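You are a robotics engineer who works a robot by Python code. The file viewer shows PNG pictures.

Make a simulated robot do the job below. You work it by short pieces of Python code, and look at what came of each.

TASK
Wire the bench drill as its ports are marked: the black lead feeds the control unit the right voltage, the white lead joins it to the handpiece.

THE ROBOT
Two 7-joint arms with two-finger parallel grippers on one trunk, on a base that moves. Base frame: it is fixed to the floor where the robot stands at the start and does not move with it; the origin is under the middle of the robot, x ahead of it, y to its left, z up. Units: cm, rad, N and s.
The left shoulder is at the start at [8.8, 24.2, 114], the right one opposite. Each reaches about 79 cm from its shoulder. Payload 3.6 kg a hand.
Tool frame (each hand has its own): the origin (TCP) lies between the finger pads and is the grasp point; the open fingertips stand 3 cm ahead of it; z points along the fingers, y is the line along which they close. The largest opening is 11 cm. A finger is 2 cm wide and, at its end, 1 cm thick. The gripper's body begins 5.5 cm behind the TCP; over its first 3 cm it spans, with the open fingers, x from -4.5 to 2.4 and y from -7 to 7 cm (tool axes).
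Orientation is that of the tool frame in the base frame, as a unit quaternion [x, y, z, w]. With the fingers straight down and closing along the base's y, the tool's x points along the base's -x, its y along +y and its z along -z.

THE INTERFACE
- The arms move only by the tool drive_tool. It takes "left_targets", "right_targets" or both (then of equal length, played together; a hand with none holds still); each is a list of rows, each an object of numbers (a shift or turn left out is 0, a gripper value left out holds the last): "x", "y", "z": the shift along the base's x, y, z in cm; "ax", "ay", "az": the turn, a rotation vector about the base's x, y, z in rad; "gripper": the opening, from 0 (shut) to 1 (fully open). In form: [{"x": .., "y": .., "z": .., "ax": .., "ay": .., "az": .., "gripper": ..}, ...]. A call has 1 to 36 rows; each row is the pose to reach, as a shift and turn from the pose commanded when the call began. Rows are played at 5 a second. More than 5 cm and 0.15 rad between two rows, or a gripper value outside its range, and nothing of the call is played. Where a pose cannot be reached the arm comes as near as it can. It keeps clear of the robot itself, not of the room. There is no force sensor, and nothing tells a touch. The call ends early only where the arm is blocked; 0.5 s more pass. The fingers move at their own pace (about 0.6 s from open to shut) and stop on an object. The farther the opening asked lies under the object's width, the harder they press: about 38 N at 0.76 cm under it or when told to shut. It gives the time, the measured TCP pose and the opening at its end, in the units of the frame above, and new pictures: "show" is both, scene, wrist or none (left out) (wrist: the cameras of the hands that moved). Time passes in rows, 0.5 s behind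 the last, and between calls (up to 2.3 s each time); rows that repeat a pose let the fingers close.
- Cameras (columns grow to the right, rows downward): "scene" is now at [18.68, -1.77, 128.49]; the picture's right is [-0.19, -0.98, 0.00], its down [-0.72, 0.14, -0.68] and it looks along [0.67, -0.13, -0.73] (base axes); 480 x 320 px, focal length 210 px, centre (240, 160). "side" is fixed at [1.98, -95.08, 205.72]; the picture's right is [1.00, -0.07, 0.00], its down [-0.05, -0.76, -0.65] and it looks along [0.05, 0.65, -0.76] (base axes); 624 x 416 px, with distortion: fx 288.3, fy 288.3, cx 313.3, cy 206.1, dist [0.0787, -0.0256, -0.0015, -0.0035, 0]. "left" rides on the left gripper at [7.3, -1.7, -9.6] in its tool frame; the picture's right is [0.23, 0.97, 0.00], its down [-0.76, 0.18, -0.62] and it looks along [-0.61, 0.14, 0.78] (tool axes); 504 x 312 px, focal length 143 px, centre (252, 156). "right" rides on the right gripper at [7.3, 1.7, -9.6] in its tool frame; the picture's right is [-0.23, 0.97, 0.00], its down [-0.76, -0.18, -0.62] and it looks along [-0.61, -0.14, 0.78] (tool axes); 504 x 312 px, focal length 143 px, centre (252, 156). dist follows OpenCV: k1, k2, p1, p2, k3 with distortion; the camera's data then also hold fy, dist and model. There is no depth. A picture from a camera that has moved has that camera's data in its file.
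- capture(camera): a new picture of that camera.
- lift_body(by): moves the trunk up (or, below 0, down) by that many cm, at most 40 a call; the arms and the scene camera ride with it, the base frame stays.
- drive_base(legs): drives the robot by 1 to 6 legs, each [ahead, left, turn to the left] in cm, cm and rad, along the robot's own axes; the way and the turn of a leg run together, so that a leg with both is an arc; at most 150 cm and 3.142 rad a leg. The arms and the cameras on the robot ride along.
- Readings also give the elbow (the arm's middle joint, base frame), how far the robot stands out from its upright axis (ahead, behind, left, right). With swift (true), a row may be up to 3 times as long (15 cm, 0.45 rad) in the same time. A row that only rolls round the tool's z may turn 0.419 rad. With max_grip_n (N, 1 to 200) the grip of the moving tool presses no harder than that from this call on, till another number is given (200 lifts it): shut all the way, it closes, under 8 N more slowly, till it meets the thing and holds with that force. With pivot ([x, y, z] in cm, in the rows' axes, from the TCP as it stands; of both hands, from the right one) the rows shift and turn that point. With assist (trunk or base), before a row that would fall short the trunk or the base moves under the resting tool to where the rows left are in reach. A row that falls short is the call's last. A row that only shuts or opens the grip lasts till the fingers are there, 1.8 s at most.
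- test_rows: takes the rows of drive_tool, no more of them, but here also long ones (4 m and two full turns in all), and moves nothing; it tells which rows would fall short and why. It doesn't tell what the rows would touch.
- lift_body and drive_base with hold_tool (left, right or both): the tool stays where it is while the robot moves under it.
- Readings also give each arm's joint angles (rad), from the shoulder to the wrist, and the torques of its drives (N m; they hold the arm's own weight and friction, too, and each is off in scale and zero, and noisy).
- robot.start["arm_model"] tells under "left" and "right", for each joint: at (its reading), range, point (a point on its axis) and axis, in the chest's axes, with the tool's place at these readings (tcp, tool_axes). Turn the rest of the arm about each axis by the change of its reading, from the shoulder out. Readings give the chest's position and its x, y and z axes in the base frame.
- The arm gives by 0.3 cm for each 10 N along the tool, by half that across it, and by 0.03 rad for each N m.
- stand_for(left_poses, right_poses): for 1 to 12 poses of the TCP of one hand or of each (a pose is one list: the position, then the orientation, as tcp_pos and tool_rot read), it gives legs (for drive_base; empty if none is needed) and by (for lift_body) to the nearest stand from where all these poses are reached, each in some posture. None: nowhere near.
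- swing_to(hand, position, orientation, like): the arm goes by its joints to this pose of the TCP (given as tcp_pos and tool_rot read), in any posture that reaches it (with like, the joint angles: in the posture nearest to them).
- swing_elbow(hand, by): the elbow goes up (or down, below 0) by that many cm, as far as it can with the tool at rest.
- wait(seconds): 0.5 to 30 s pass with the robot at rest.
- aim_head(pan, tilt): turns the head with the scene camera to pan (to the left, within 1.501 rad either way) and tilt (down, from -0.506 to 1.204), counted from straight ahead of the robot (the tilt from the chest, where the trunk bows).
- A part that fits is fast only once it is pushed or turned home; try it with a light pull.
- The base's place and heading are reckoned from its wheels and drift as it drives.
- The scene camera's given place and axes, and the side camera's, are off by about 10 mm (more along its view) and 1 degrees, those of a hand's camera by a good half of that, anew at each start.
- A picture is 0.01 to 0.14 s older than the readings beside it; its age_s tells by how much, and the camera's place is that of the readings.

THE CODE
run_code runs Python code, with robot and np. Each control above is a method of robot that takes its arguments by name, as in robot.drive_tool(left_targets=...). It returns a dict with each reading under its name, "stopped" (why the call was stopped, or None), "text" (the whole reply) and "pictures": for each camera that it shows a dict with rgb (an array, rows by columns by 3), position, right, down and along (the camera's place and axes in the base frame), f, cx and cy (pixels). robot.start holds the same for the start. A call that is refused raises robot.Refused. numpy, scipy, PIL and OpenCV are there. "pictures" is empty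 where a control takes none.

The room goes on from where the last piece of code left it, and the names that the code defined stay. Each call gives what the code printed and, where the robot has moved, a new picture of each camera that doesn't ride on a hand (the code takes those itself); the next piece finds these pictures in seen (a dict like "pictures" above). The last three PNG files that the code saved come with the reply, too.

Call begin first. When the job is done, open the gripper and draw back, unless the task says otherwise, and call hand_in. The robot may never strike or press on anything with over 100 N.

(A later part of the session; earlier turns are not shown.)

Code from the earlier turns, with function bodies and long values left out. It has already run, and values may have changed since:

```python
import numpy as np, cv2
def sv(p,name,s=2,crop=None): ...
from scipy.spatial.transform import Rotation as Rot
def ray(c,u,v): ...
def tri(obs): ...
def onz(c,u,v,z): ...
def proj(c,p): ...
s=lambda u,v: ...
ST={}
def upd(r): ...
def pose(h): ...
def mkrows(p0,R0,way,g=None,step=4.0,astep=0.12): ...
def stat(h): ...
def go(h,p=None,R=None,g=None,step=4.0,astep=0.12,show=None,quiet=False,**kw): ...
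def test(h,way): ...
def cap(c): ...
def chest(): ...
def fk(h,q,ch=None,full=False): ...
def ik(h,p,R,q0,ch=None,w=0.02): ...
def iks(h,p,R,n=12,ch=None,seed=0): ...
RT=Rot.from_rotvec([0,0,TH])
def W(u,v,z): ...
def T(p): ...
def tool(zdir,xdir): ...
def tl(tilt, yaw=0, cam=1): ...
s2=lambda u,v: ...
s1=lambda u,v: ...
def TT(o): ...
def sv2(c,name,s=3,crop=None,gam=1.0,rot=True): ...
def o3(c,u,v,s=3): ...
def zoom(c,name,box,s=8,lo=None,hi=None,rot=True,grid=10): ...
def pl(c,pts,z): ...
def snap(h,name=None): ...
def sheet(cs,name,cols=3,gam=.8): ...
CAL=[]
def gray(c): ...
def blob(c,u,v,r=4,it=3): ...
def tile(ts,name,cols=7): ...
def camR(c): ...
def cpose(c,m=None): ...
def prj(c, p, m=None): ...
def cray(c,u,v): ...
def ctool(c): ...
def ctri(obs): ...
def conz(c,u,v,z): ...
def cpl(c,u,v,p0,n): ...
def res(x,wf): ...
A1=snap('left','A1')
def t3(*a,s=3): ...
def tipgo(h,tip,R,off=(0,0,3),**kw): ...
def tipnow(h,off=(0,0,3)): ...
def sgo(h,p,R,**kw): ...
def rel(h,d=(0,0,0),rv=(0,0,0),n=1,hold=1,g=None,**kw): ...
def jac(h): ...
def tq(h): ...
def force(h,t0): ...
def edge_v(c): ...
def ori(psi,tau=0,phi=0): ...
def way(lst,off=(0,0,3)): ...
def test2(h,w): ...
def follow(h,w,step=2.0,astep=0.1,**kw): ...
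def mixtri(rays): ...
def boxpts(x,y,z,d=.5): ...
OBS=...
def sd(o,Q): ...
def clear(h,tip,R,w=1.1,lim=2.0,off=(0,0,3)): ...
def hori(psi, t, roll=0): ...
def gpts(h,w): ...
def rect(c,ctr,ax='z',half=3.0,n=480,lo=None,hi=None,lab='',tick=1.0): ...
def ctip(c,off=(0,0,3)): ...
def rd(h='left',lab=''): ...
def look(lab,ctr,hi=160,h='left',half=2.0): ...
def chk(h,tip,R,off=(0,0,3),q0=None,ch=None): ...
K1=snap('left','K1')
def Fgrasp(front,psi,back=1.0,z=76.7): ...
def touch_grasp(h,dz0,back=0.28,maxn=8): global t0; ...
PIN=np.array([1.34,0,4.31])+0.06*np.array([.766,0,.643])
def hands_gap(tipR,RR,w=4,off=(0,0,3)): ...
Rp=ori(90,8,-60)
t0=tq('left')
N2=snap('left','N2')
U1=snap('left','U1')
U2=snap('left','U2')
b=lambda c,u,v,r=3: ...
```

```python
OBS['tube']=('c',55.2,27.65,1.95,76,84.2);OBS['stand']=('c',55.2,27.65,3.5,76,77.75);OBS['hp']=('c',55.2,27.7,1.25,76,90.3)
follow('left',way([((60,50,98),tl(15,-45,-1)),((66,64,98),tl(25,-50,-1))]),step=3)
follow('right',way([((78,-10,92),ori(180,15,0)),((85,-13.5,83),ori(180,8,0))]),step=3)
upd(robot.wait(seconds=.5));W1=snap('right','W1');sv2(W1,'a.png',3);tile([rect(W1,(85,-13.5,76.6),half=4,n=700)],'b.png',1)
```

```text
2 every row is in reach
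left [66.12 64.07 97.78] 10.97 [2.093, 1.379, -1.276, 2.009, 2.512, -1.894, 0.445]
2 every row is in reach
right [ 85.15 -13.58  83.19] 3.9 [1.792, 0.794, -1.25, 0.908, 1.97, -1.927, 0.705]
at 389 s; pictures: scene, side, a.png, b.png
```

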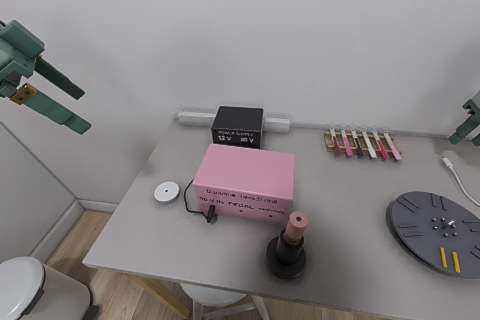

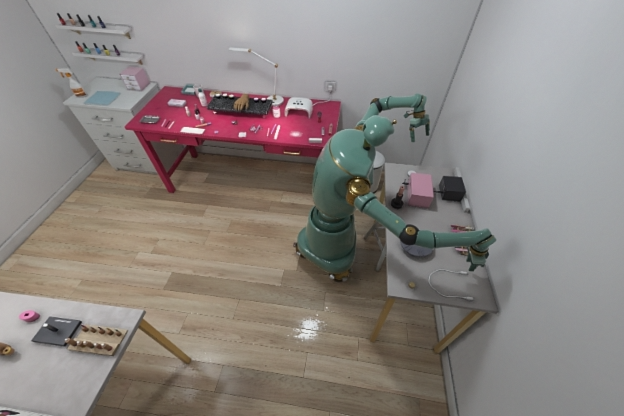

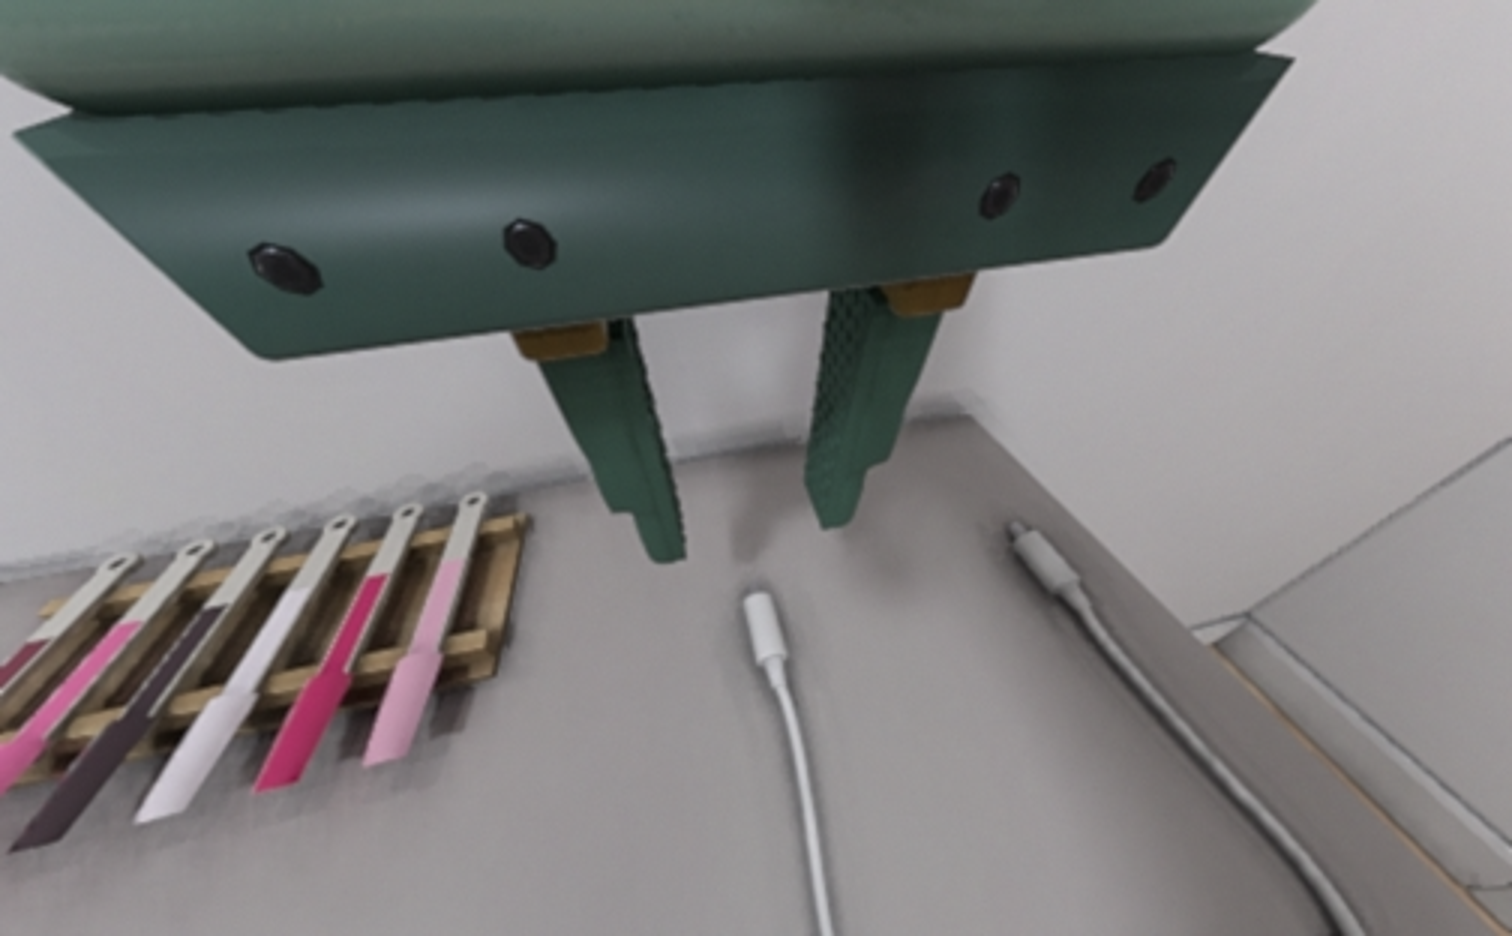

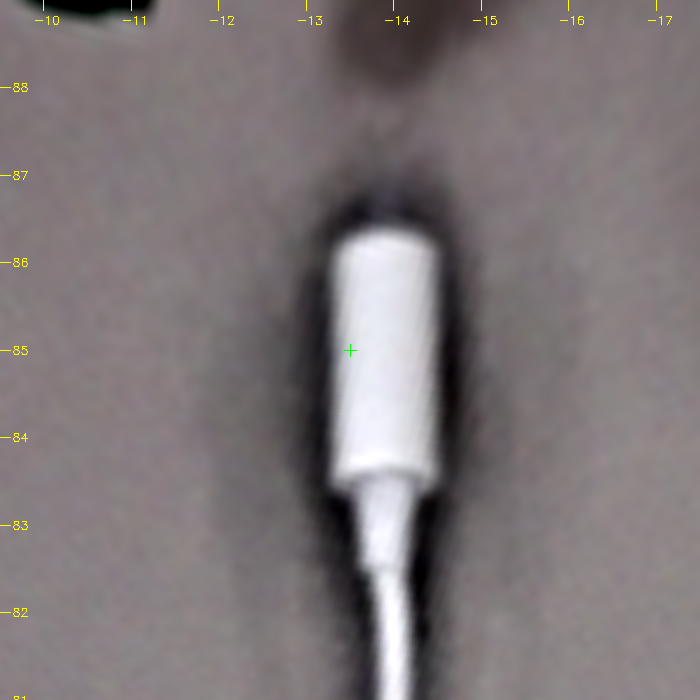

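```python
def armclear(h,q,ch=None):
    pts=RT.inv().apply(fk(h,q,ch,True)[2]);out=[]
    for nm,(a,b_,r_) in {'upper':(1,3,6),'fore':(3,5,5)}.items():
        Q=pts[a]+(pts[b_]-pts[a])*np.linspace(0,1,30)[:,None]
        for n,o in OBS.items():
            d=sd(o,Q).min()-r_
            if d<6: out.append((round(float(d),1),nm,n))
    return out
def chest_at(z):
    zs=[99.88,106.9,111.36,115.91,130];us=[29.43,26.4,24.38,22.62,18];pit=[.35,.277,.222,.175,.05]
    R=RT*Rot.from_rotvec([0,np.interp(z,zs,pit),-.006]);return W(np.interp(z,zs,us),31.55,z),R.as_matrix()
print(ST['chest axes'],chest_at(103.25)[1].T)
q=chk('right',(85,-13.9,76.7),hori(0,40));print(clear('right',(85,-13.9,76.7),hori(0,40),2.4))
ch=chest_at(116);PINR=np.array([1.36,0,4.33])
for tp,Rr_ in[((78,-21,127),hori(0,55)),((79,17,127),hori(0,55)),((79,17,116),hori(0,50)),((62,17,98),hori(20,35)),((51,21,88),hori(70,25)),((50,32,84),hori(70,25)),((52,39,83),hori(40,30)),((55,37,81),hori(0,40,20)),((58.3,31,79.3),hori(-3,40,40))]:
    q=chk('right',tp,Rr_,q0=q,ch=ch);print('    ',clear('right',tp,Rr_,1.1,lim=3),armclear('right',q,ch),'wrist',T(fk('right',q,ch,True)[2][5]))
```

```text
[[0.9256, -0.2065, -0.3173], [0.2177, 0.976, 0.0], [0.3097, -0.069, 0.9483]] [[ 0.93 -0.21 -0.31]
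 [ 0.22  0.98 -0.  ]
 [ 0.3  -0.07  0.95]]
(85, -13.9, 76.7) [ 2.27  1.02 -2.55  1.35  2.36 -0.34  2.98] 1.69 0.17 elbow [ 46.78 -18.41 107.08]
[(-0.04, 'fing', 'table')]
(78, -21, 127) [ 2.83  1.01 -2.55  1.05  2.65 -1.06  2.98] 2.28 0.187 elbow [ 34.8  -18.18 130.51]
     [] [] wrist [ 61.42 -25.52 139.18]
(79, 17, 127) [ 2.82  0.53 -2.55  1.6   2.84 -0.31  2.98] 3.34 0.598 elbow [ 39.7   -7.   138.93]
     [] [] wrist [ 65.53   5.79 136.23]
(79, 17, 116) [ 2.64  0.55 -2.55  1.66  2.84 -0.24  2.98] 3.53 0.594 elbow [ 43.38  -7.65 135.55]
     [] [] wrist [ 67.61   5.88 127.32]
(62, 17, 98) [ 2.44  0.84 -2.55  2.08  2.51 -0.34  2.98] 4.32 0.566 elbow [ 42.62 -14.94 127.94]
     [] [] wrist [ 59.52   3.45 113.31]
(51, 21, 88) [ 2.3   0.67 -2.55  2.28  2.04 -0.43  2.98] 2.05 0.238 elbow [ 47.2  -10.86 126.98]
     [] [] wrist [ 53.6    9.83 107.77]
(50, 32, 84) [ 2.58 -0.38 -2.55  2.31  2.84  0.36  2.69] 3.59 0.046 elbow [ 45.3   20.4  135.02]
     [(1.45, 'body', 'hp'), (2.48, 'fing', 'tube'), (2.86, 'fing', 'hp')] [] wrist [ 45.47  26.05 106.63]
(52, 39, 83) [ 2.43 -0.38 -2.55  2.19  2.84  0.55  2.98] 2.44 0.261 elbow [ 47.9   20.39 131.76]
     [] [] wrist [ 46.7   28.1  103.89]
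(55, 37, 81) [ 1.4  -0.24 -1.97  1.73  2.84  2.52  0.92] 0.0 0.001 elbow [ 51.99  17.2  104.67]
     [] [] wrist [40.85 42.75 96.84]
(58.3, 31, 79.3) [ 1.42 -0.26 -2.09  1.55  2.84  2.66  0.63] 0.0 0.0 elbow [ 51.96  17.57 104.93]
     [(0.5, 'fing', 'tube'), (0.94, 'fing', 'stand'), (1.15, 'fing', 'hp'), (1.71, 'fing', 'table'), (2.35, 'fing', 'pink')] [(5.2, 'fore', 'hp')] wrist [44.75 42.55 92.22]
at 389 s; pictures: none, as the robot has not moved
```

```python
path=[((85,-13.9,76.7),hori(0,40)),((78,-21,105),hori(0,45)),((78,-21,127),hori(0,55)),((79,17,127),hori(0,55)),((79,17,116),hori(0,50)),((62,17,98),hori(20,35)),((51,21,88),hori(70,25)),((50,34,84),hori(70,25)),((52,39,83),hori(40,30)),((55,37,81),hori(0,40,20)),((58.3,31,79.3),hori(-3,40,40))]
ch=chest_at(112)
for i in(0,3,10):
    tp,Rr_=path[i];print(tp)
    for o in iks('right',W(*tp)-Rr_.apply([0,0,3]),Rr_,14,ch)[:7]: print('  ',round(o[0],2),o[1],T(o[2]))
```

```text
(85, -13.9, 76.7)
   0.78 [ 1.53  0.97 -1.78  1.19 -2.02  0.53  0.34] [ 44.89 -16.89 105.99]
   0.73 [ 1.35  0.98 -1.48  1.19 -2.13  0.65  0.23] [ 43.86 -16.98 103.53]
   0.42 [ 0.96  0.86 -0.75  1.19 -2.45  0.94 -0.07] [ 42.13 -15.06  96.99]
   0.37 [ 1.14  0.94 -1.12  1.19  1.28 -0.79 -2.64] [ 42.84 -16.47 100.42]
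   0.35 [ 0.91  0.82 -0.62  1.19 -2.51  1.   -0.14] [ 41.99 -14.29  95.72]
   0.33 [ 0.89  0.8  -0.59  1.19 -2.53  1.02 -0.16] [ 41.97 -14.05  95.37]
   0.31 [ 1.12 -0.09  1.07  1.19  0.18 -1.45  2.58] [51.33  7.47 93.34]
(79, 17, 127)
   0.67 [ 2.29  0.53 -1.33  1.61  1.81 -1.92 -1.5 ] [ 50.21  -6.17 125.98]
   0.54 [ 2.01  0.41 -0.91  1.61  1.75 -2.32 -1.42] [ 54.23  -3.11 119.9 ]
   0.18 [ 2.22  0.52 -1.23  1.61 -2.68  2.    0.33] [ 51.21  -5.74 124.6 ]
   0.17 [ 2.22  0.51 -1.22  1.61 -2.69  2.02  0.32] [ 51.33  -5.68 124.42]
   0.13 [ 2.84  0.45 -2.12  1.6  -1.83  1.24  0.76] [ 41.5   -4.15 136.21]
   0.05 [ 1.89  0.3  -0.7   1.61  2.82  2.56 -0.28] [ 55.79  -0.29 116.98]
   0.02 [ 2.13  0.48 -1.1   1.61 -2.84  2.13  0.21] [ 52.54  -4.88 122.63]
(58.3, 31, 79.3)
   0.04 [ 0.23 -0.36 -0.96  1.68 -0.35 -2.32 -1.95] [28.08 20.62 83.31]
   0.04 [ 0.23 -0.36 -0.96  1.68  1.08  2.31 -0.52] [28.   20.67 83.33]
   0.02 [ 1.76 -0.38 -2.21  1.68 -2.84  2.36  1.06] [ 53.99  21.01 109.19]
   0.02 [ 0.2  -0.38 -0.94  1.68 -0.42 -2.26 -2.01] [27.29 21.15 83.51]
   0.02 [ 0.2  -0.38 -0.94  1.68  1.09  2.26 -0.5 ] [27.3  21.15 83.51]
   0.02 [ 1.57 -0.27 -2.06  1.68  2.81  2.84  0.54] [ 54.39  17.95 104.04]
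   0.02 [ 0.2  -0.38 -0.94  1.68 -0.42 -2.26 -2.01] [27.29 21.15 83.51]
at 389 s; pictures: none, as the robot has not moved
```

```python
rel('right',g=0.27,hold=1)
follow('right',way([((84.8,-13.9,78.5),ori(180))]),step=1.2);W2=snap('right');tile([rect(W2,(84.8,-13.9,76.6),half=3)],'a.png',1)
follow('right',way([((84.8,-13.9,76.35),ori(180))]),step=.7)
rel('right',g=0,hold=6,max_grip_n=20);print(ST['right_opening'],tipnow('right'))
rel('right',(-.5,0,3),n=4);print(ST['right_opening']);sv2(snap('right'),'b.png',2)
ch=chest_at(114);q=None
for tp,Rr_ in[((54,41,76.7),hori(20,40)),((54,41,76.7),hori(45,40)),((54,41,76.7),hori(65,40)),((58.3,31,79.3),hori(-3,40,40))]:
    q=chk('left',tp,Rr_,q0=np.array([1.3,.6,-1.8,2.3,.9,-2.0,-.7]),ch=ch);print('   ',clear('left',tp,Rr_,2.4,lim=3),armclear('left',q,ch))
```

```text
1 every row is in reach
right [ 84.48 -13.82  78.53] 2.99 [1.758, 0.656, -1.262, 0.635, 1.972, -1.974, 0.602]
1 every row is in reach
right [ 84.75 -13.85  76.44] 2.99 [1.73, 0.607, -1.253, 0.531, 1.932, -1.909, 0.515]
1.11 [ 84.79 -13.96  76.27]
1.11
(54, 41, 76.7) [ 0.6   0.36 -1.34  2.22  0.94 -2.74 -0.39] 0.0 0.0 elbow [37.96 64.01 86.14]
    [(-0.04, 'fing', 'table')] []
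(54, 41, 76.7) [ 1.66 -0.02 -2.21  2.02  1.81 -2.18  0.62] 0.0 0.0 elbow [ 56.17  52.5  108.65]
    [(-0.04, 'fing', 'table')] [(5.9, 'fore', 'hp')]
(54, 41, 76.7) [ 1.72 -0.09 -2.22  1.85  2.03 -2.05  0.72] 0.0 0.0 elbow [ 56.1   50.27 110.44]
    [(-0.04, 'fing', 'table'), (0.16, 'body', 'hp'), (0.42, 'body', 'tube'), (0.92, 'wrist', 'hp'), (2.49, 'wrist', 'tube'), (2.64, 'body', 'stand'), (2.7, 'fing', 'bplug')] [(1.8, 'fore', 'hp'), (5.7, 'fore', 'tube')]
(58.3, 31, 79.3) [ 1.16  0.6  -1.81  2.23  0.25 -1.27 -0.54] 0.0 0.0 elbow [47.51 70.9  97.4 ]
    [(0.03, 'fing', 'tube'), (0.69, 'fing', 'hp'), (1.09, 'fing', 'stand'), (1.29, 'fing', 'table'), (2.33, 'fing', 'pink')] []
at 396 s; pictures: scene, side, a.png, b.png
```

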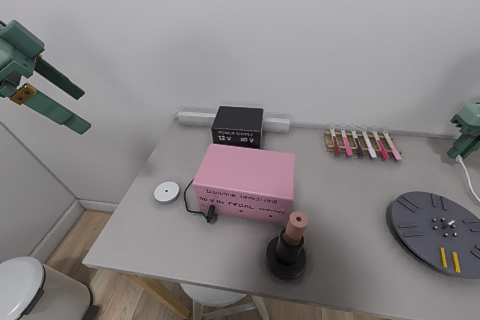

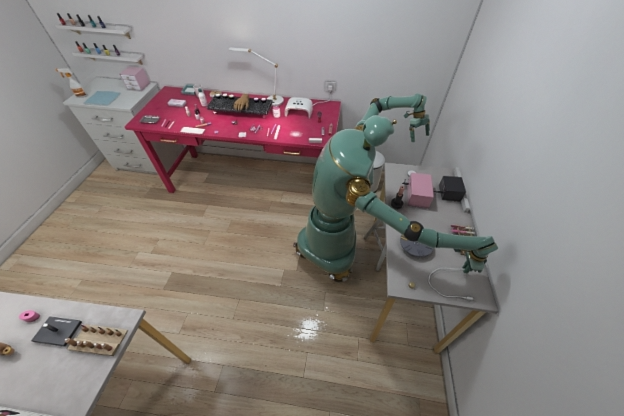

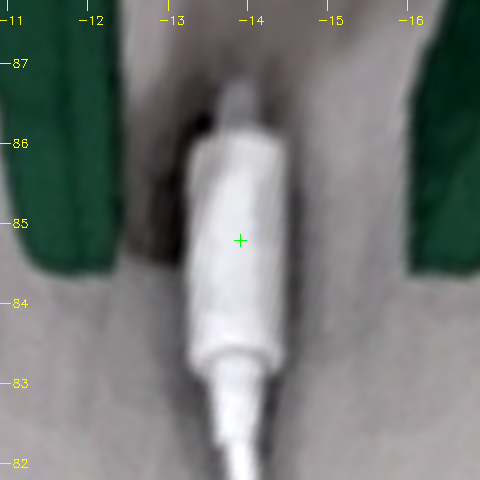

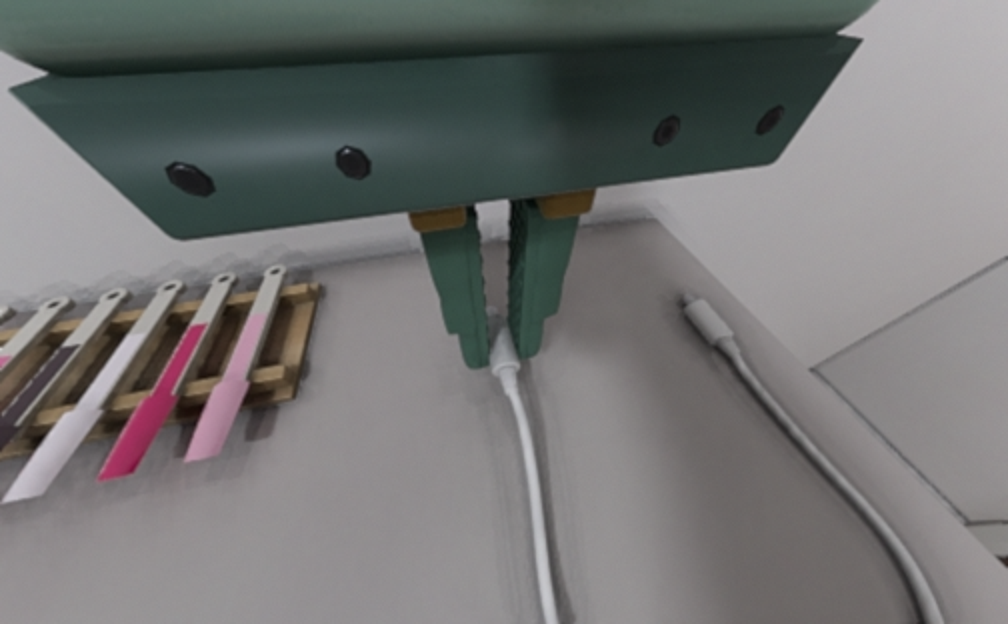

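```python
follow('right',way([((81,-15,87),ori(180,15,0)),((78,-18,97),ori(180,30,0))]),step=2)
r=upd(robot.lift_body(by=11,hold_tool='both'));print(r['stopped'],T(ST['chest position']))
r=upd(robot.aim_head(pan=-0.3,tilt=0.5))
follow('right',way([((80,-21,108),ori(180,42,-10)),((83,-22,120),ori(180,52,-15)),((81,-20,129),ori(180,60,-10))]),step=2)
upd(robot.wait(seconds=1.5));sv(cap('scene'),'a.png',3)
```

```text
2 every row is in reach
right [ 77.88 -18.14  97.16] 1.1 [1.88, 1.278, -1.1, 1.538, 2.011, -1.838, 0.806]
None [ 23.21  31.54 114.33]
3 every row is in reach
right [ 81.14 -19.99 128.91] 1.1 [2.032, 1.049, -1.023, 1.292, 1.602, -1.639, 0.609]
at 409 s; pictures: scene, side, a.png
```

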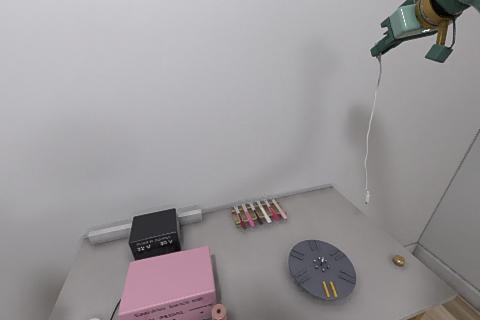

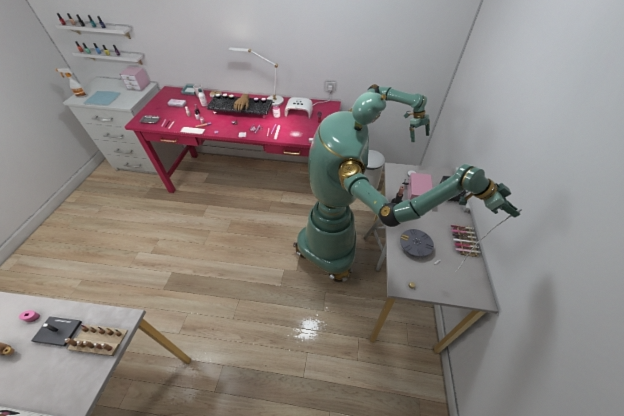

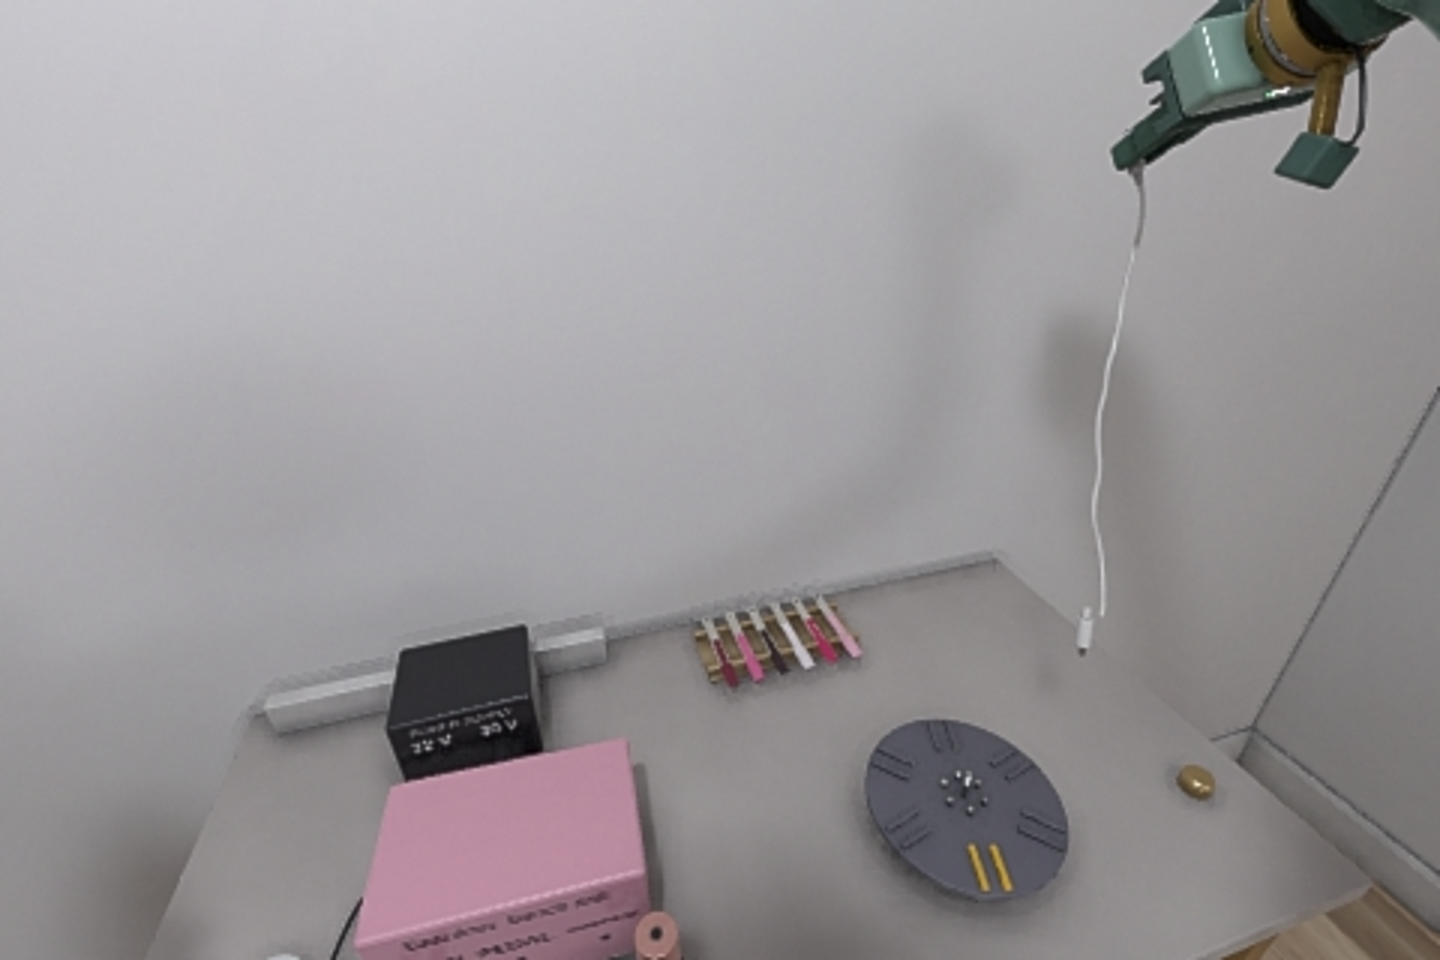

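```python
upd(robot.wait(seconds=3));Sx=cap('scene');cr=snap('right')
zoom(Sx,'a.png',(335,160,395,230),10,rot=False);sv2(cr,'b.png',2)
```

```text
at 416 s; pictures: scene, side, a.png, b.png
```

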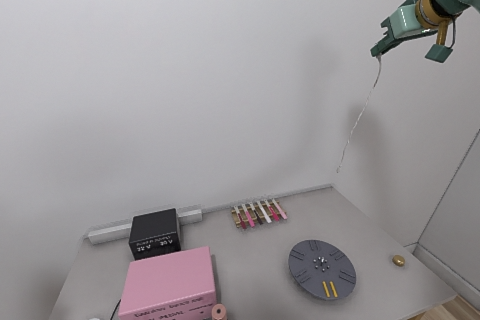

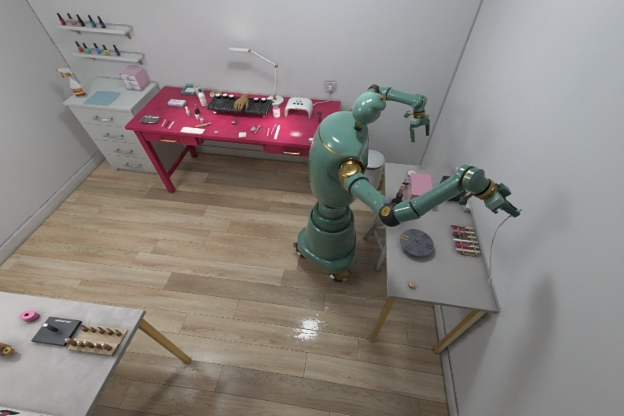

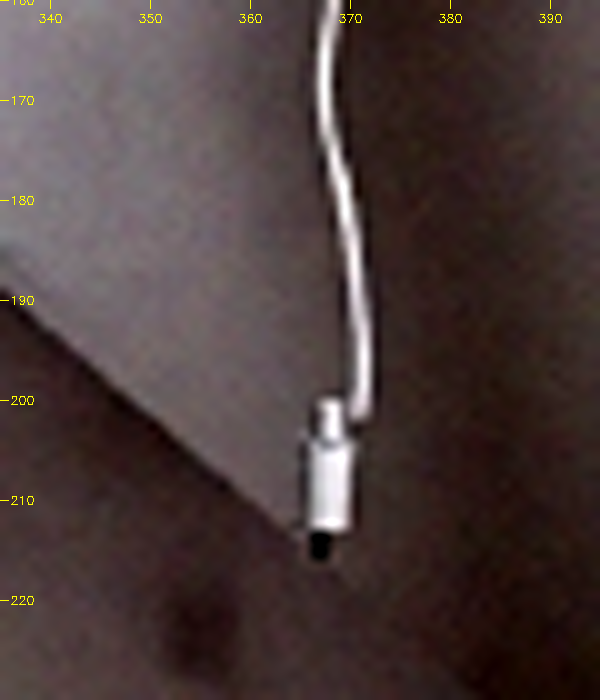

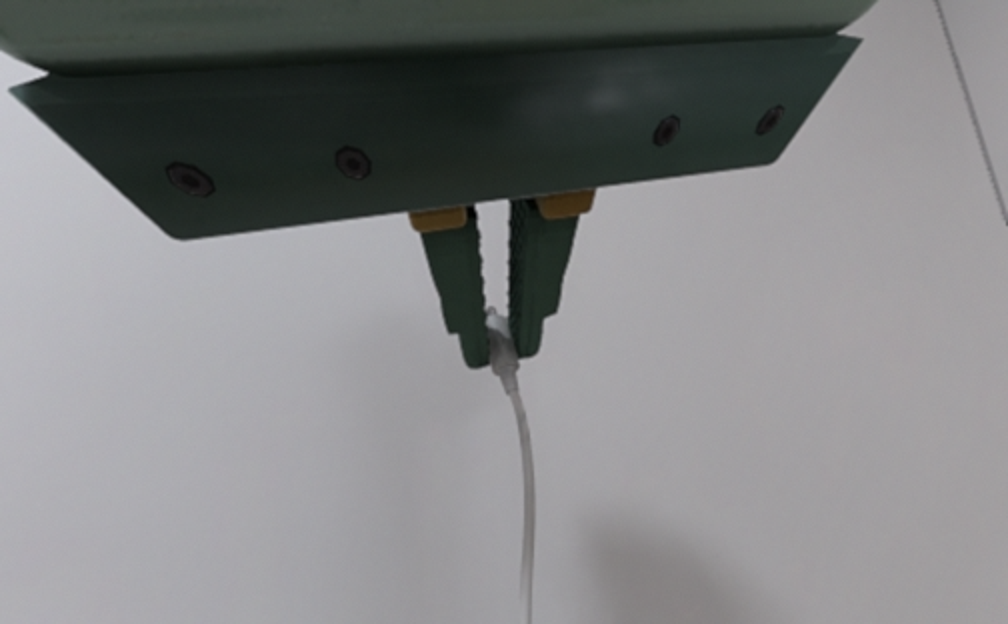

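```python
ims=[]
for i in range(8):
    r=upd(robot.wait(seconds=.5));Sx=cap('scene');ims.append(zoom(Sx,None,(310,130,420,240),3,lo=40,hi=220,rot=False,grid=0));print(r['time_s'])
tile(ims,'a.png',4)
```

```text
418.9
420.0
421.1
422.2
423.3
424.4
425.5
426.6
at 427 s; pictures: scene, side, a.png
```

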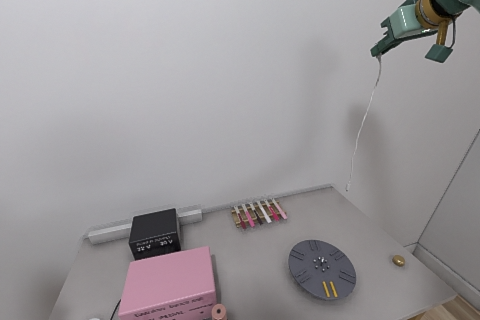

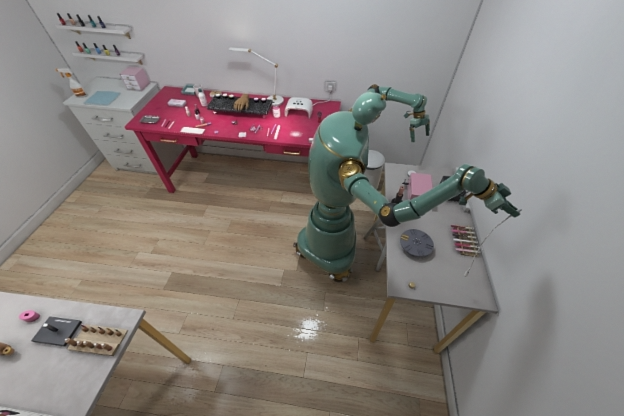

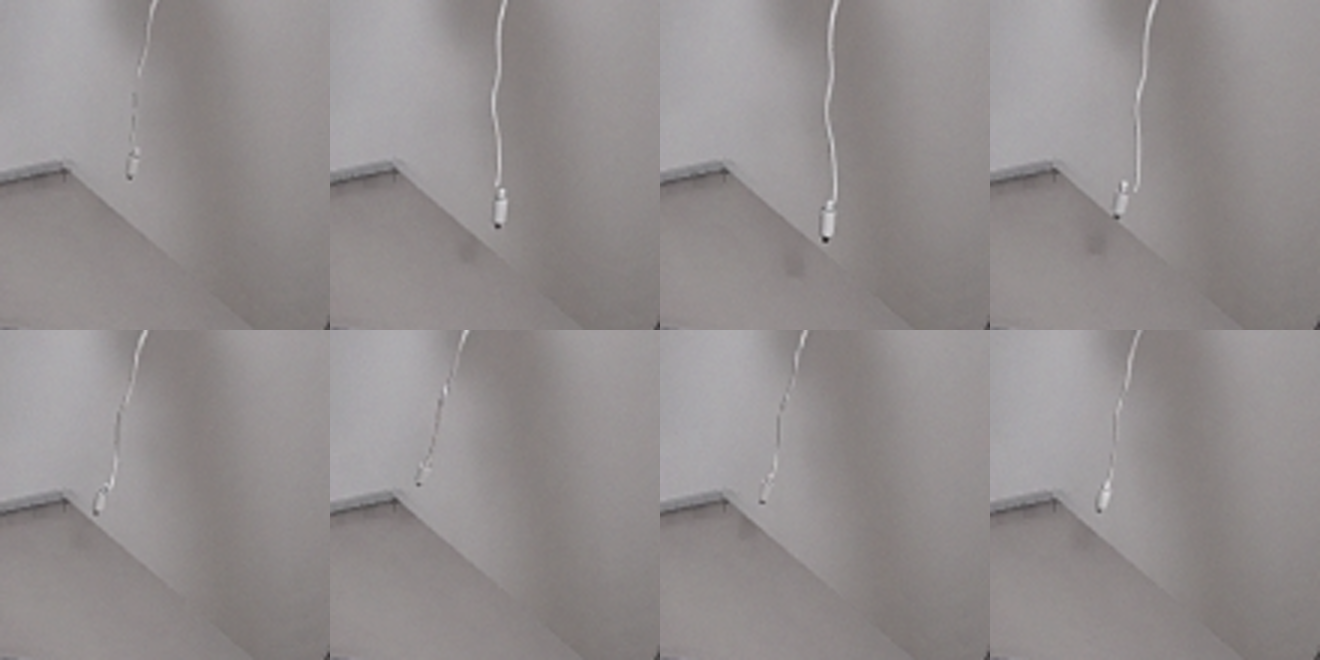

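```python
follow('right',way([((81,-20,119),ori(180,60,-10))]),step=.8)
upd(robot.wait(seconds=2));ims=[zoom(cap('scene'),None,(300,150,410,260),3,lo=40,hi=220,rot=False,grid=0)]
follow('right',way([((81,-20,123),ori(180,60,-10))]),step=.3)
follow('right',way([((81,-20,131),ori(180,60,-10))]),step=.8)
for i in range(3):
    r=upd(robot.wait(seconds=.7));ims.append(zoom(cap('scene'),None,(300,150,410,260),3,lo=40,hi=220,rot=False,grid=0))
tile(ims,'a.png',4)
```

```text
1 every row is in reach
right [ 80.95 -20.01 119.13] 1.1 [1.772, 1.236, -1.04, 1.55, 1.487, -1.363, 0.665]
1 every row is in reach
right [ 81.04 -19.9  122.87] 1.1 [1.841, 1.173, -1.011, 1.468, 1.538, -1.461, 0.632]
1 every row is in reach
right [ 80.92 -20.12 131.16] 1.1 [2.042, 1.007, -0.97, 1.23, 1.595, -1.681, 0.585]
at 442 s; pictures: scene, side, a.png
```

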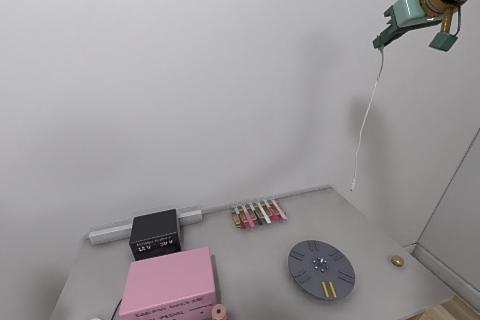

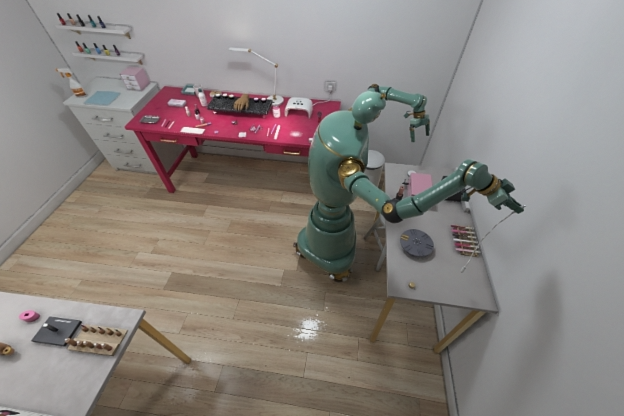

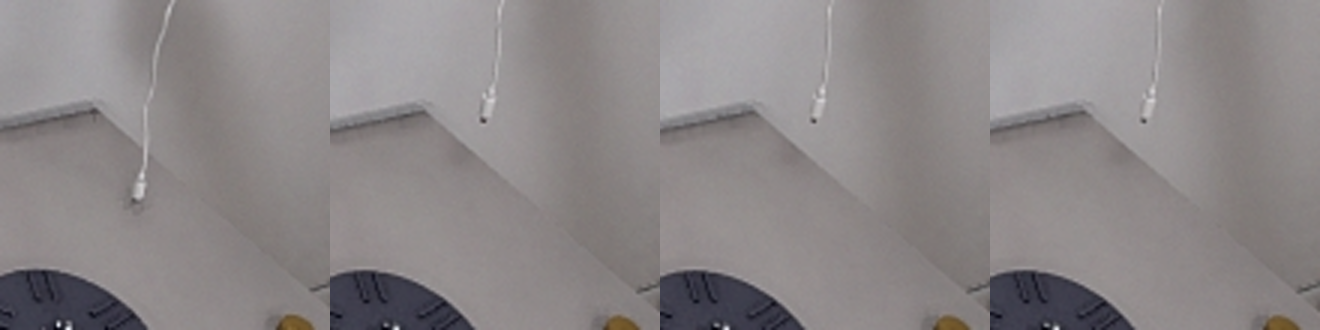

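```python
def smooth(h,tip,R,n=30,off=(0,0,3)):
    p=W(*tip)-R.apply(off)
    if not test2(h,[(p,R)]): raise RuntimeError('reach')
    p0,R0=pose(h);rv=(R*R0.inv()).as_rotvec();rows=[]
    for i in range(1,n+1):
        t=i/n;t=t**3*(10-15*t+6*t*t);d=(p-p0)*t;a=rv*t
        rows.append(dict(x=float(d[0]),y=float(d[1]),z=float(d[2]),ax=float(a[0]),ay=float(a[1]),az=float(a[2])))
    r=upd(robot.drive_tool(**{h+'_targets':rows}))
    if r['stopped']: raise RuntimeError(r['stopped'])
    print(h,tipnow(h),ST[h+'_opening'],ST[h+'_joint angles'])
r=upd(robot.aim_head(pan=-0.15,tilt=0.7))
smooth('right',(75,17,131),ori(180,60,0),36)
smooth('right',(75,17,119),ori(180,55,0),20)
sv(cap('scene'),'a.png',3)
```

```text
2 every row is in reach
right [ 74.86  16.95 130.87] 1.1 [2.292, 0.579, -1.283, 1.765, 1.81, -2.004, 1.766]
1 every row is in reach
right [ 75.1   17.1  119.19] 1.1 [2.115, 0.661, -1.374, 1.986, 1.679, -1.923, 1.897]
at 455 s; pictures: scene, side, a.png
```

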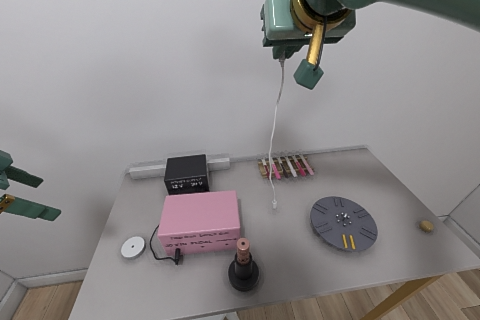

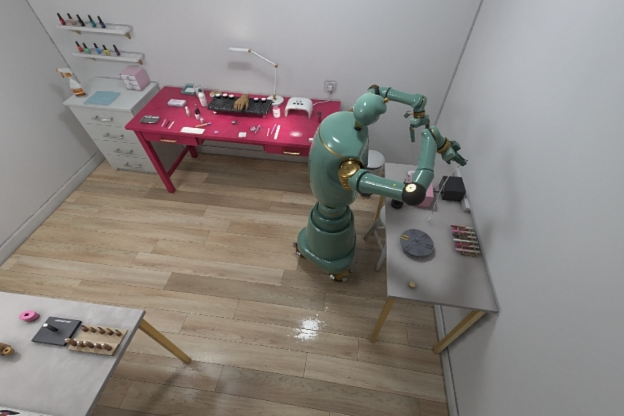

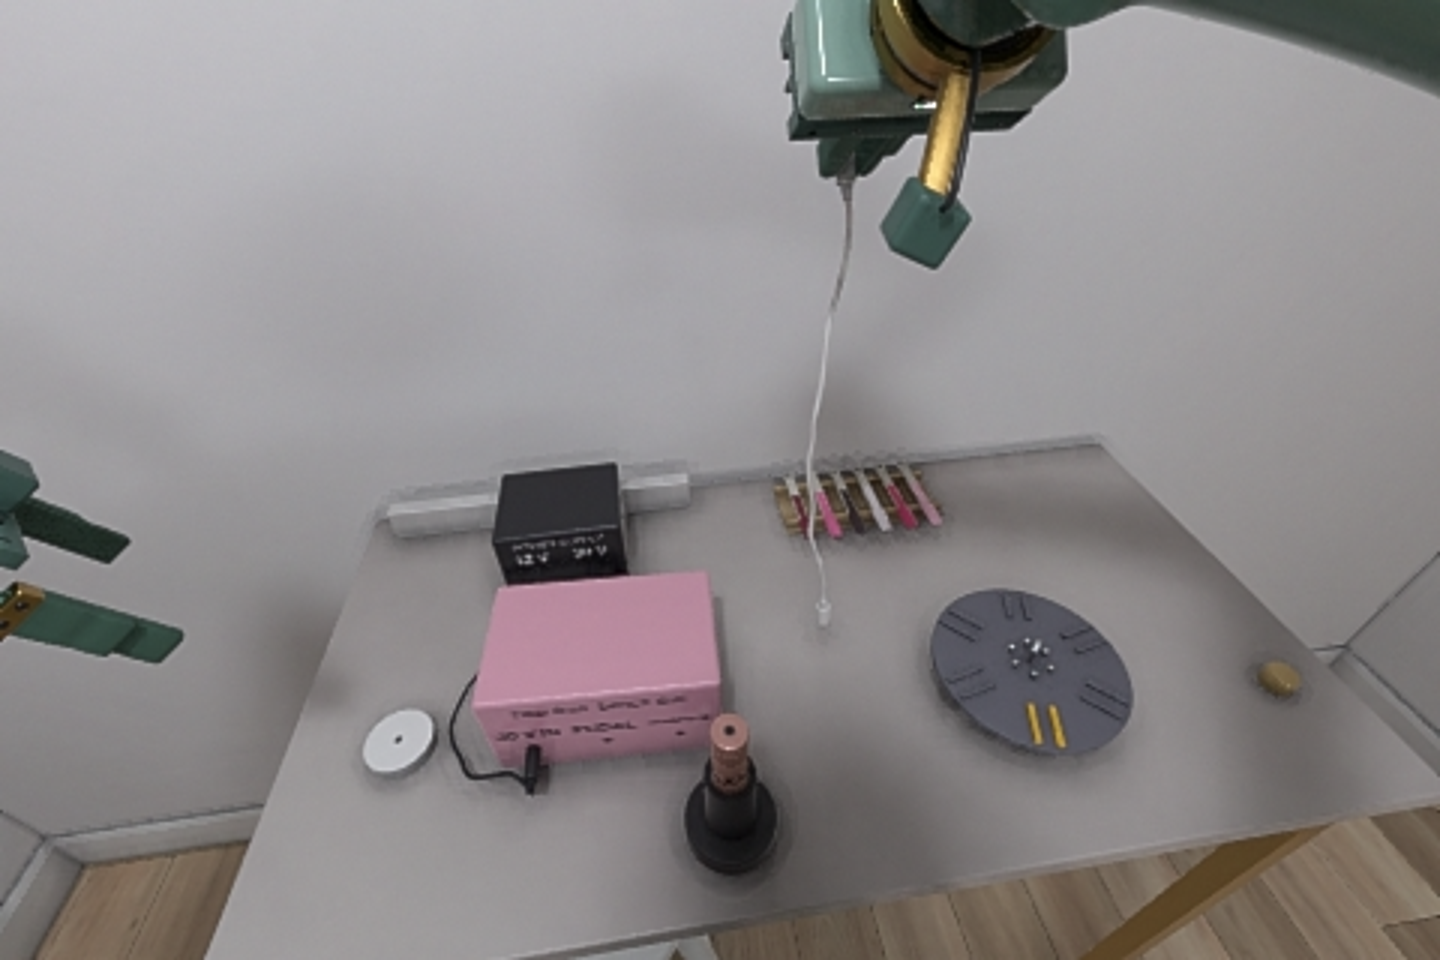

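```python
wp=[((71,17,114),ori(200,45,20)),((62,16,104),ori(240,35,60)),((53,16,93),ori(270,20,90)),((49,22,87),ori(280,5,90)),((49,33,84),ori(270)),((51.5,40,81),ori(240)),((54.3,41.5,76.5),ori(205))]
def sweep(h,wp,w=1.1,lim=2.5,off=(0,0,3)):
    p0,R0=pose(h);prev=(T(p0+R0.apply(off)),R0);q=np.array(ST[h+'_joint angles'])
    for tp,R in wp:
        worst={}
        for t in np.linspace(.2,1,5):
            pp=np.array(prev[0])*(1-t)+np.array(tp)*t;RR=Rot.from_rotvec((R*prev[1].inv()).as_rotvec()*t)*prev[1]
            q,e,a=ik(h,W(*pp)-RR.apply(off),RR,q)
            for d,k,n in clear(h,pp,RR,w,lim,off)+armclear(h,q): worst[k,n]=min(worst.get((k,n),9),d)
        print(tp,q,round(e,1),worst);prev=(tp,R)
sweep('right',wp)
follow('right',way(wp[:3]),step=1.2)
sv(cap('scene'),'a.png',3);sv2(snap('right'),'b.png',2)
```

```text
(71, 17, 114) [ 1.96  0.83 -1.25  2.09  1.83 -1.72  1.45] 0.0 {}
(62, 16, 104) [ 1.64  1.07 -1.12  2.23  2.11 -1.51  0.56] 0.0 {}
(53, 16, 93) [ 1.47  1.04 -1.24  2.38  2.11 -1.66  0.24] 0.0 {}
(49, 22, 87) [ 1.53  0.63 -1.53  2.39  1.95 -1.89  0.61] 0.0 {}
(49, 33, 84) [ 1.55  0.17 -1.66  2.06  1.94 -1.9   0.94] 0.0 {}
(51.5, 40, 81) [ 1.52 -0.04 -1.7   1.73  1.88 -1.81  1.32] 0.0 {}
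(54.3, 41.5, 76.5) [ 1.49 -0.1  -1.79  1.53  1.8  -1.65  1.74] 0.0 {('fing', 'table'): 0.4, ('body', 'pink'): 1.67, ('fore', 'hp'): 5.8}
3 every row is in reach
right [52.84 16.1  92.83] 1.1 [1.48, 1.04, -1.257, 2.386, 2.103, -1.658, 0.244]
at 462 s; pictures: scene, side, a.png, b.png
```

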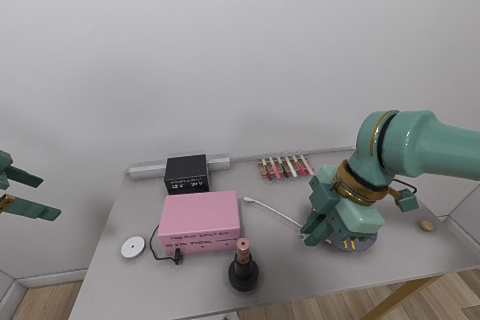

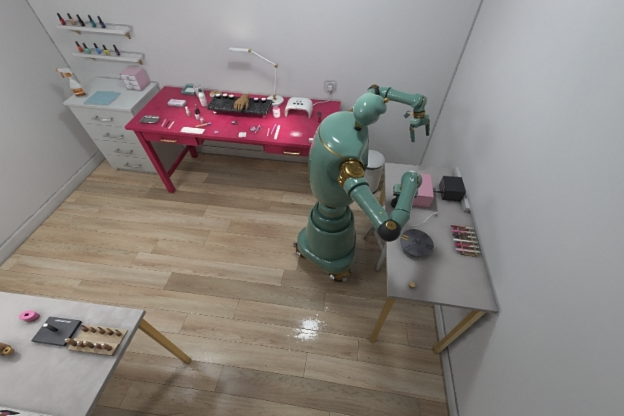

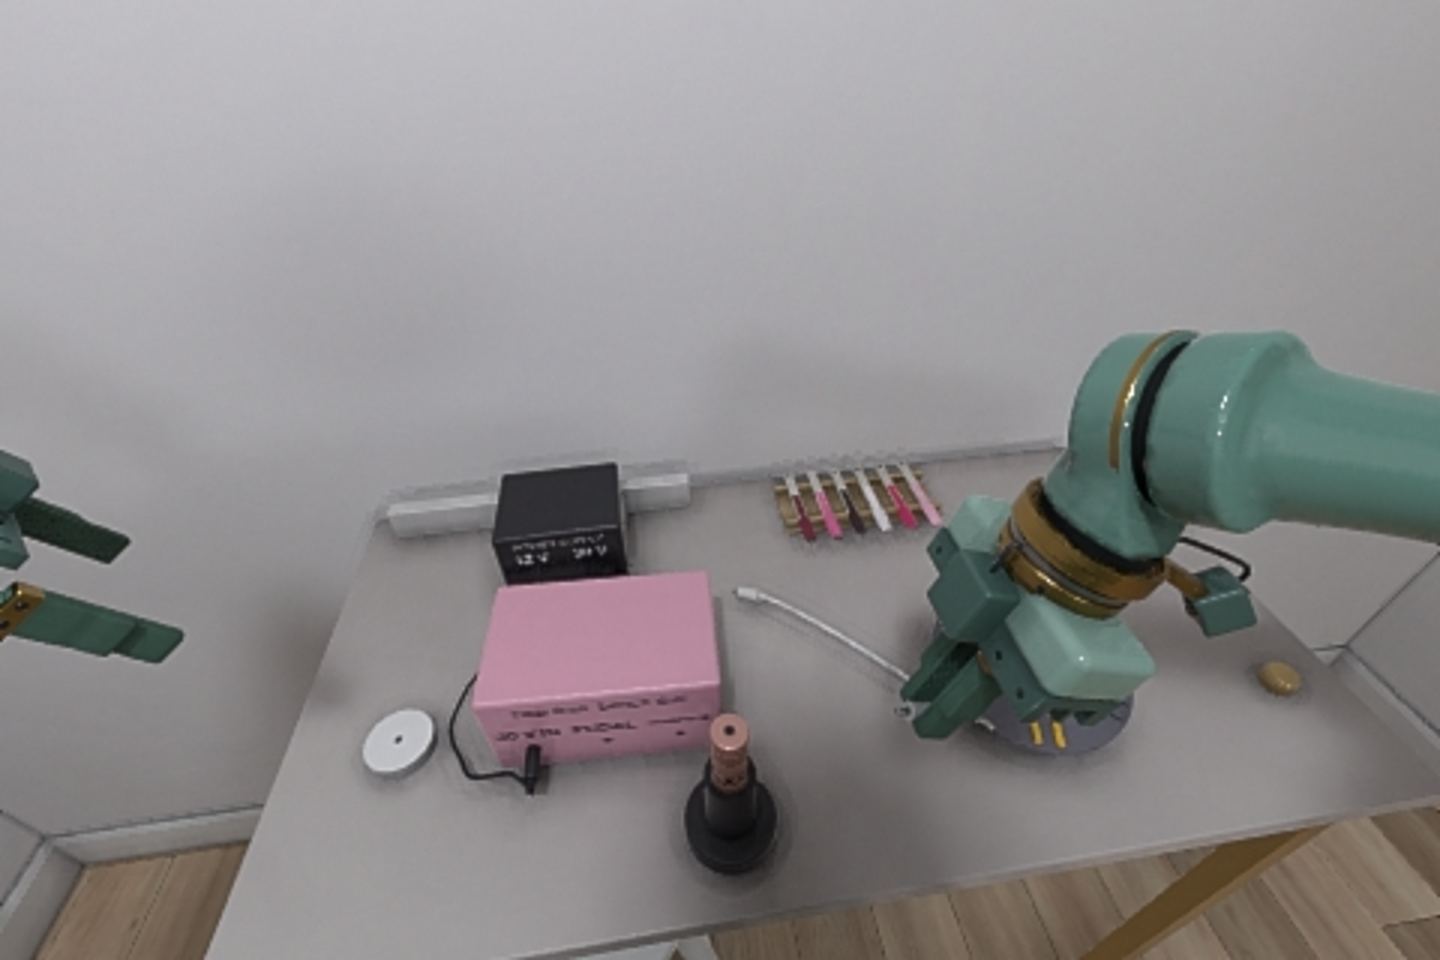

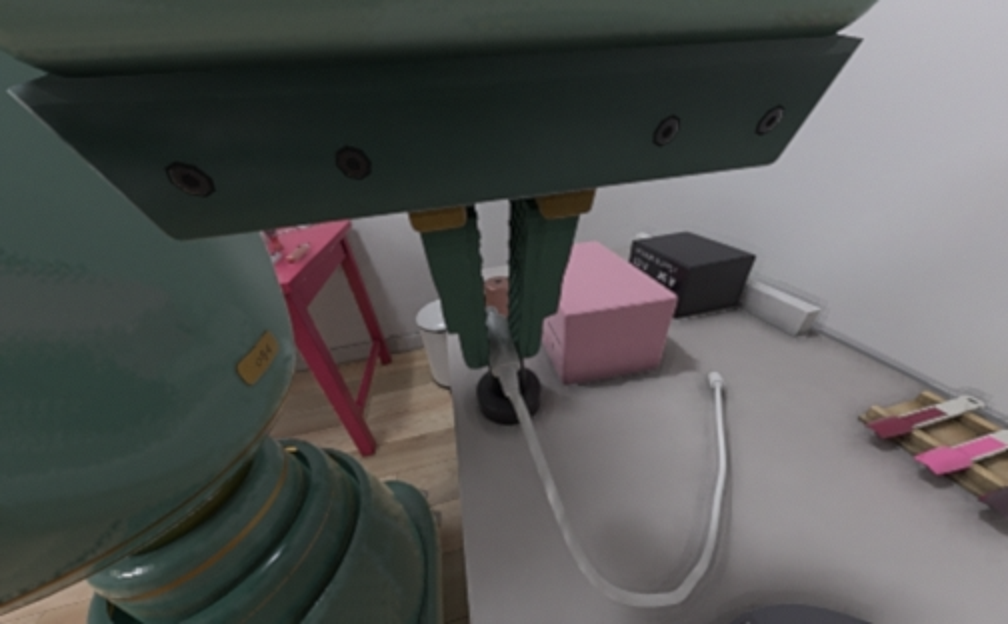

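```python
wp=[((47,13,87),ori(290,8,90)),((46.5,22,85),ori(290,3,90)),((48,33,83),ori(275))]
sweep('right',wp)
follow('right',way(wp),step=1.0)
r=upd(robot.aim_head(pan=0,tilt=0.95));sv(cap('scene'),'a.png',3);sv2(snap('right'),'b.png',2);sv2(snap('left'),'c.png',2)
```

```text
(47, 13, 87) [ 1.38  1.03 -1.39  2.49  1.99 -1.83  0.09] 1.2 {}
(46.5, 22, 85) [ 1.45  0.59 -1.57  2.44  1.9  -1.96  0.56] 0.0 {}
(48, 33, 83) [ 1.49  0.16 -1.65  2.08  1.91 -1.95  0.9 ] 0.0 {('body', 'hp'): 1.87}
3 right hand would fall short: row 1, 2 (row 1: joint 4 at its end (1 is at the shoulder); short by 2.4 cm and 0.105 rad; another posture of the arm reaches the last pose; with assist the robot looks for a place from which the rows are in reach)
Traceback (most recent call last):
  File "code99", line 3, in <module>
    follow('right',way(wp),step=1.0)
    ~~~~~~^^^^^^^^^^^^^^^^^^^^^^^^^^
  File "code39", line 2, in follow
    if not test2(h,w): raise RuntimeError('reach')
                       ^^^^^^^^^^^^^^^^^^^^^^^^^^^
RuntimeError: reach
at 465 s; pictures: scene, side
```

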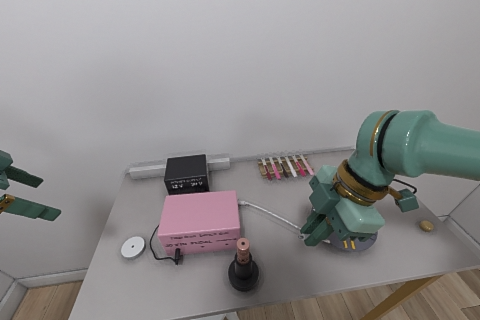

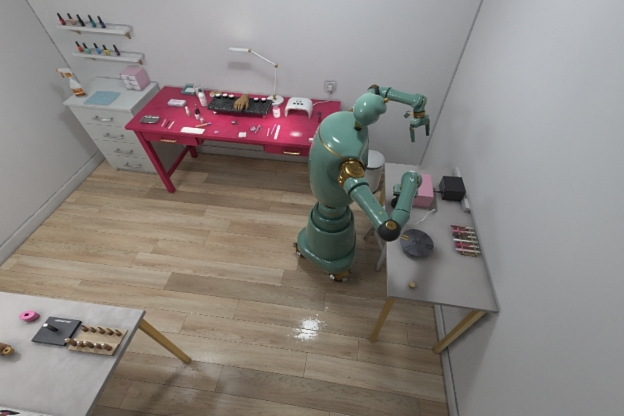

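```python
wp=[((47.5,13,88),ori(290,14,160)),((47.5,22,86),ori(290,6,170)),((48,33,84),ori(275))]
sweep('right',wp)
follow('right',way(wp),step=1.0)
r=upd(robot.aim_head(pan=0,tilt=0.95));sv(cap('scene'),'a.png',3);sv2(snap('right'),'b.png',2);sv2(snap('left'),'c.png',2)
```

```text
(47.5, 13, 88) [ 1.48  0.96 -1.43  2.38  2.25 -1.92  0.1 ] 0.0 {}
(47.5, 22, 86) [ 1.52  0.57 -1.56  2.33  2.06 -1.94  0.46] 0.0 {}
(48, 33, 84) [ 1.55  0.16 -1.66  2.09  1.94 -1.91  0.89] 0.0 {}
3 every row is in reach
right [48.11 32.99 84.08] 1.1 [1.55, 0.162, -1.662, 2.087, 1.946, -1.908, 0.887]
at 476 s; pictures: scene, side, a.png, b.png, c.png
```

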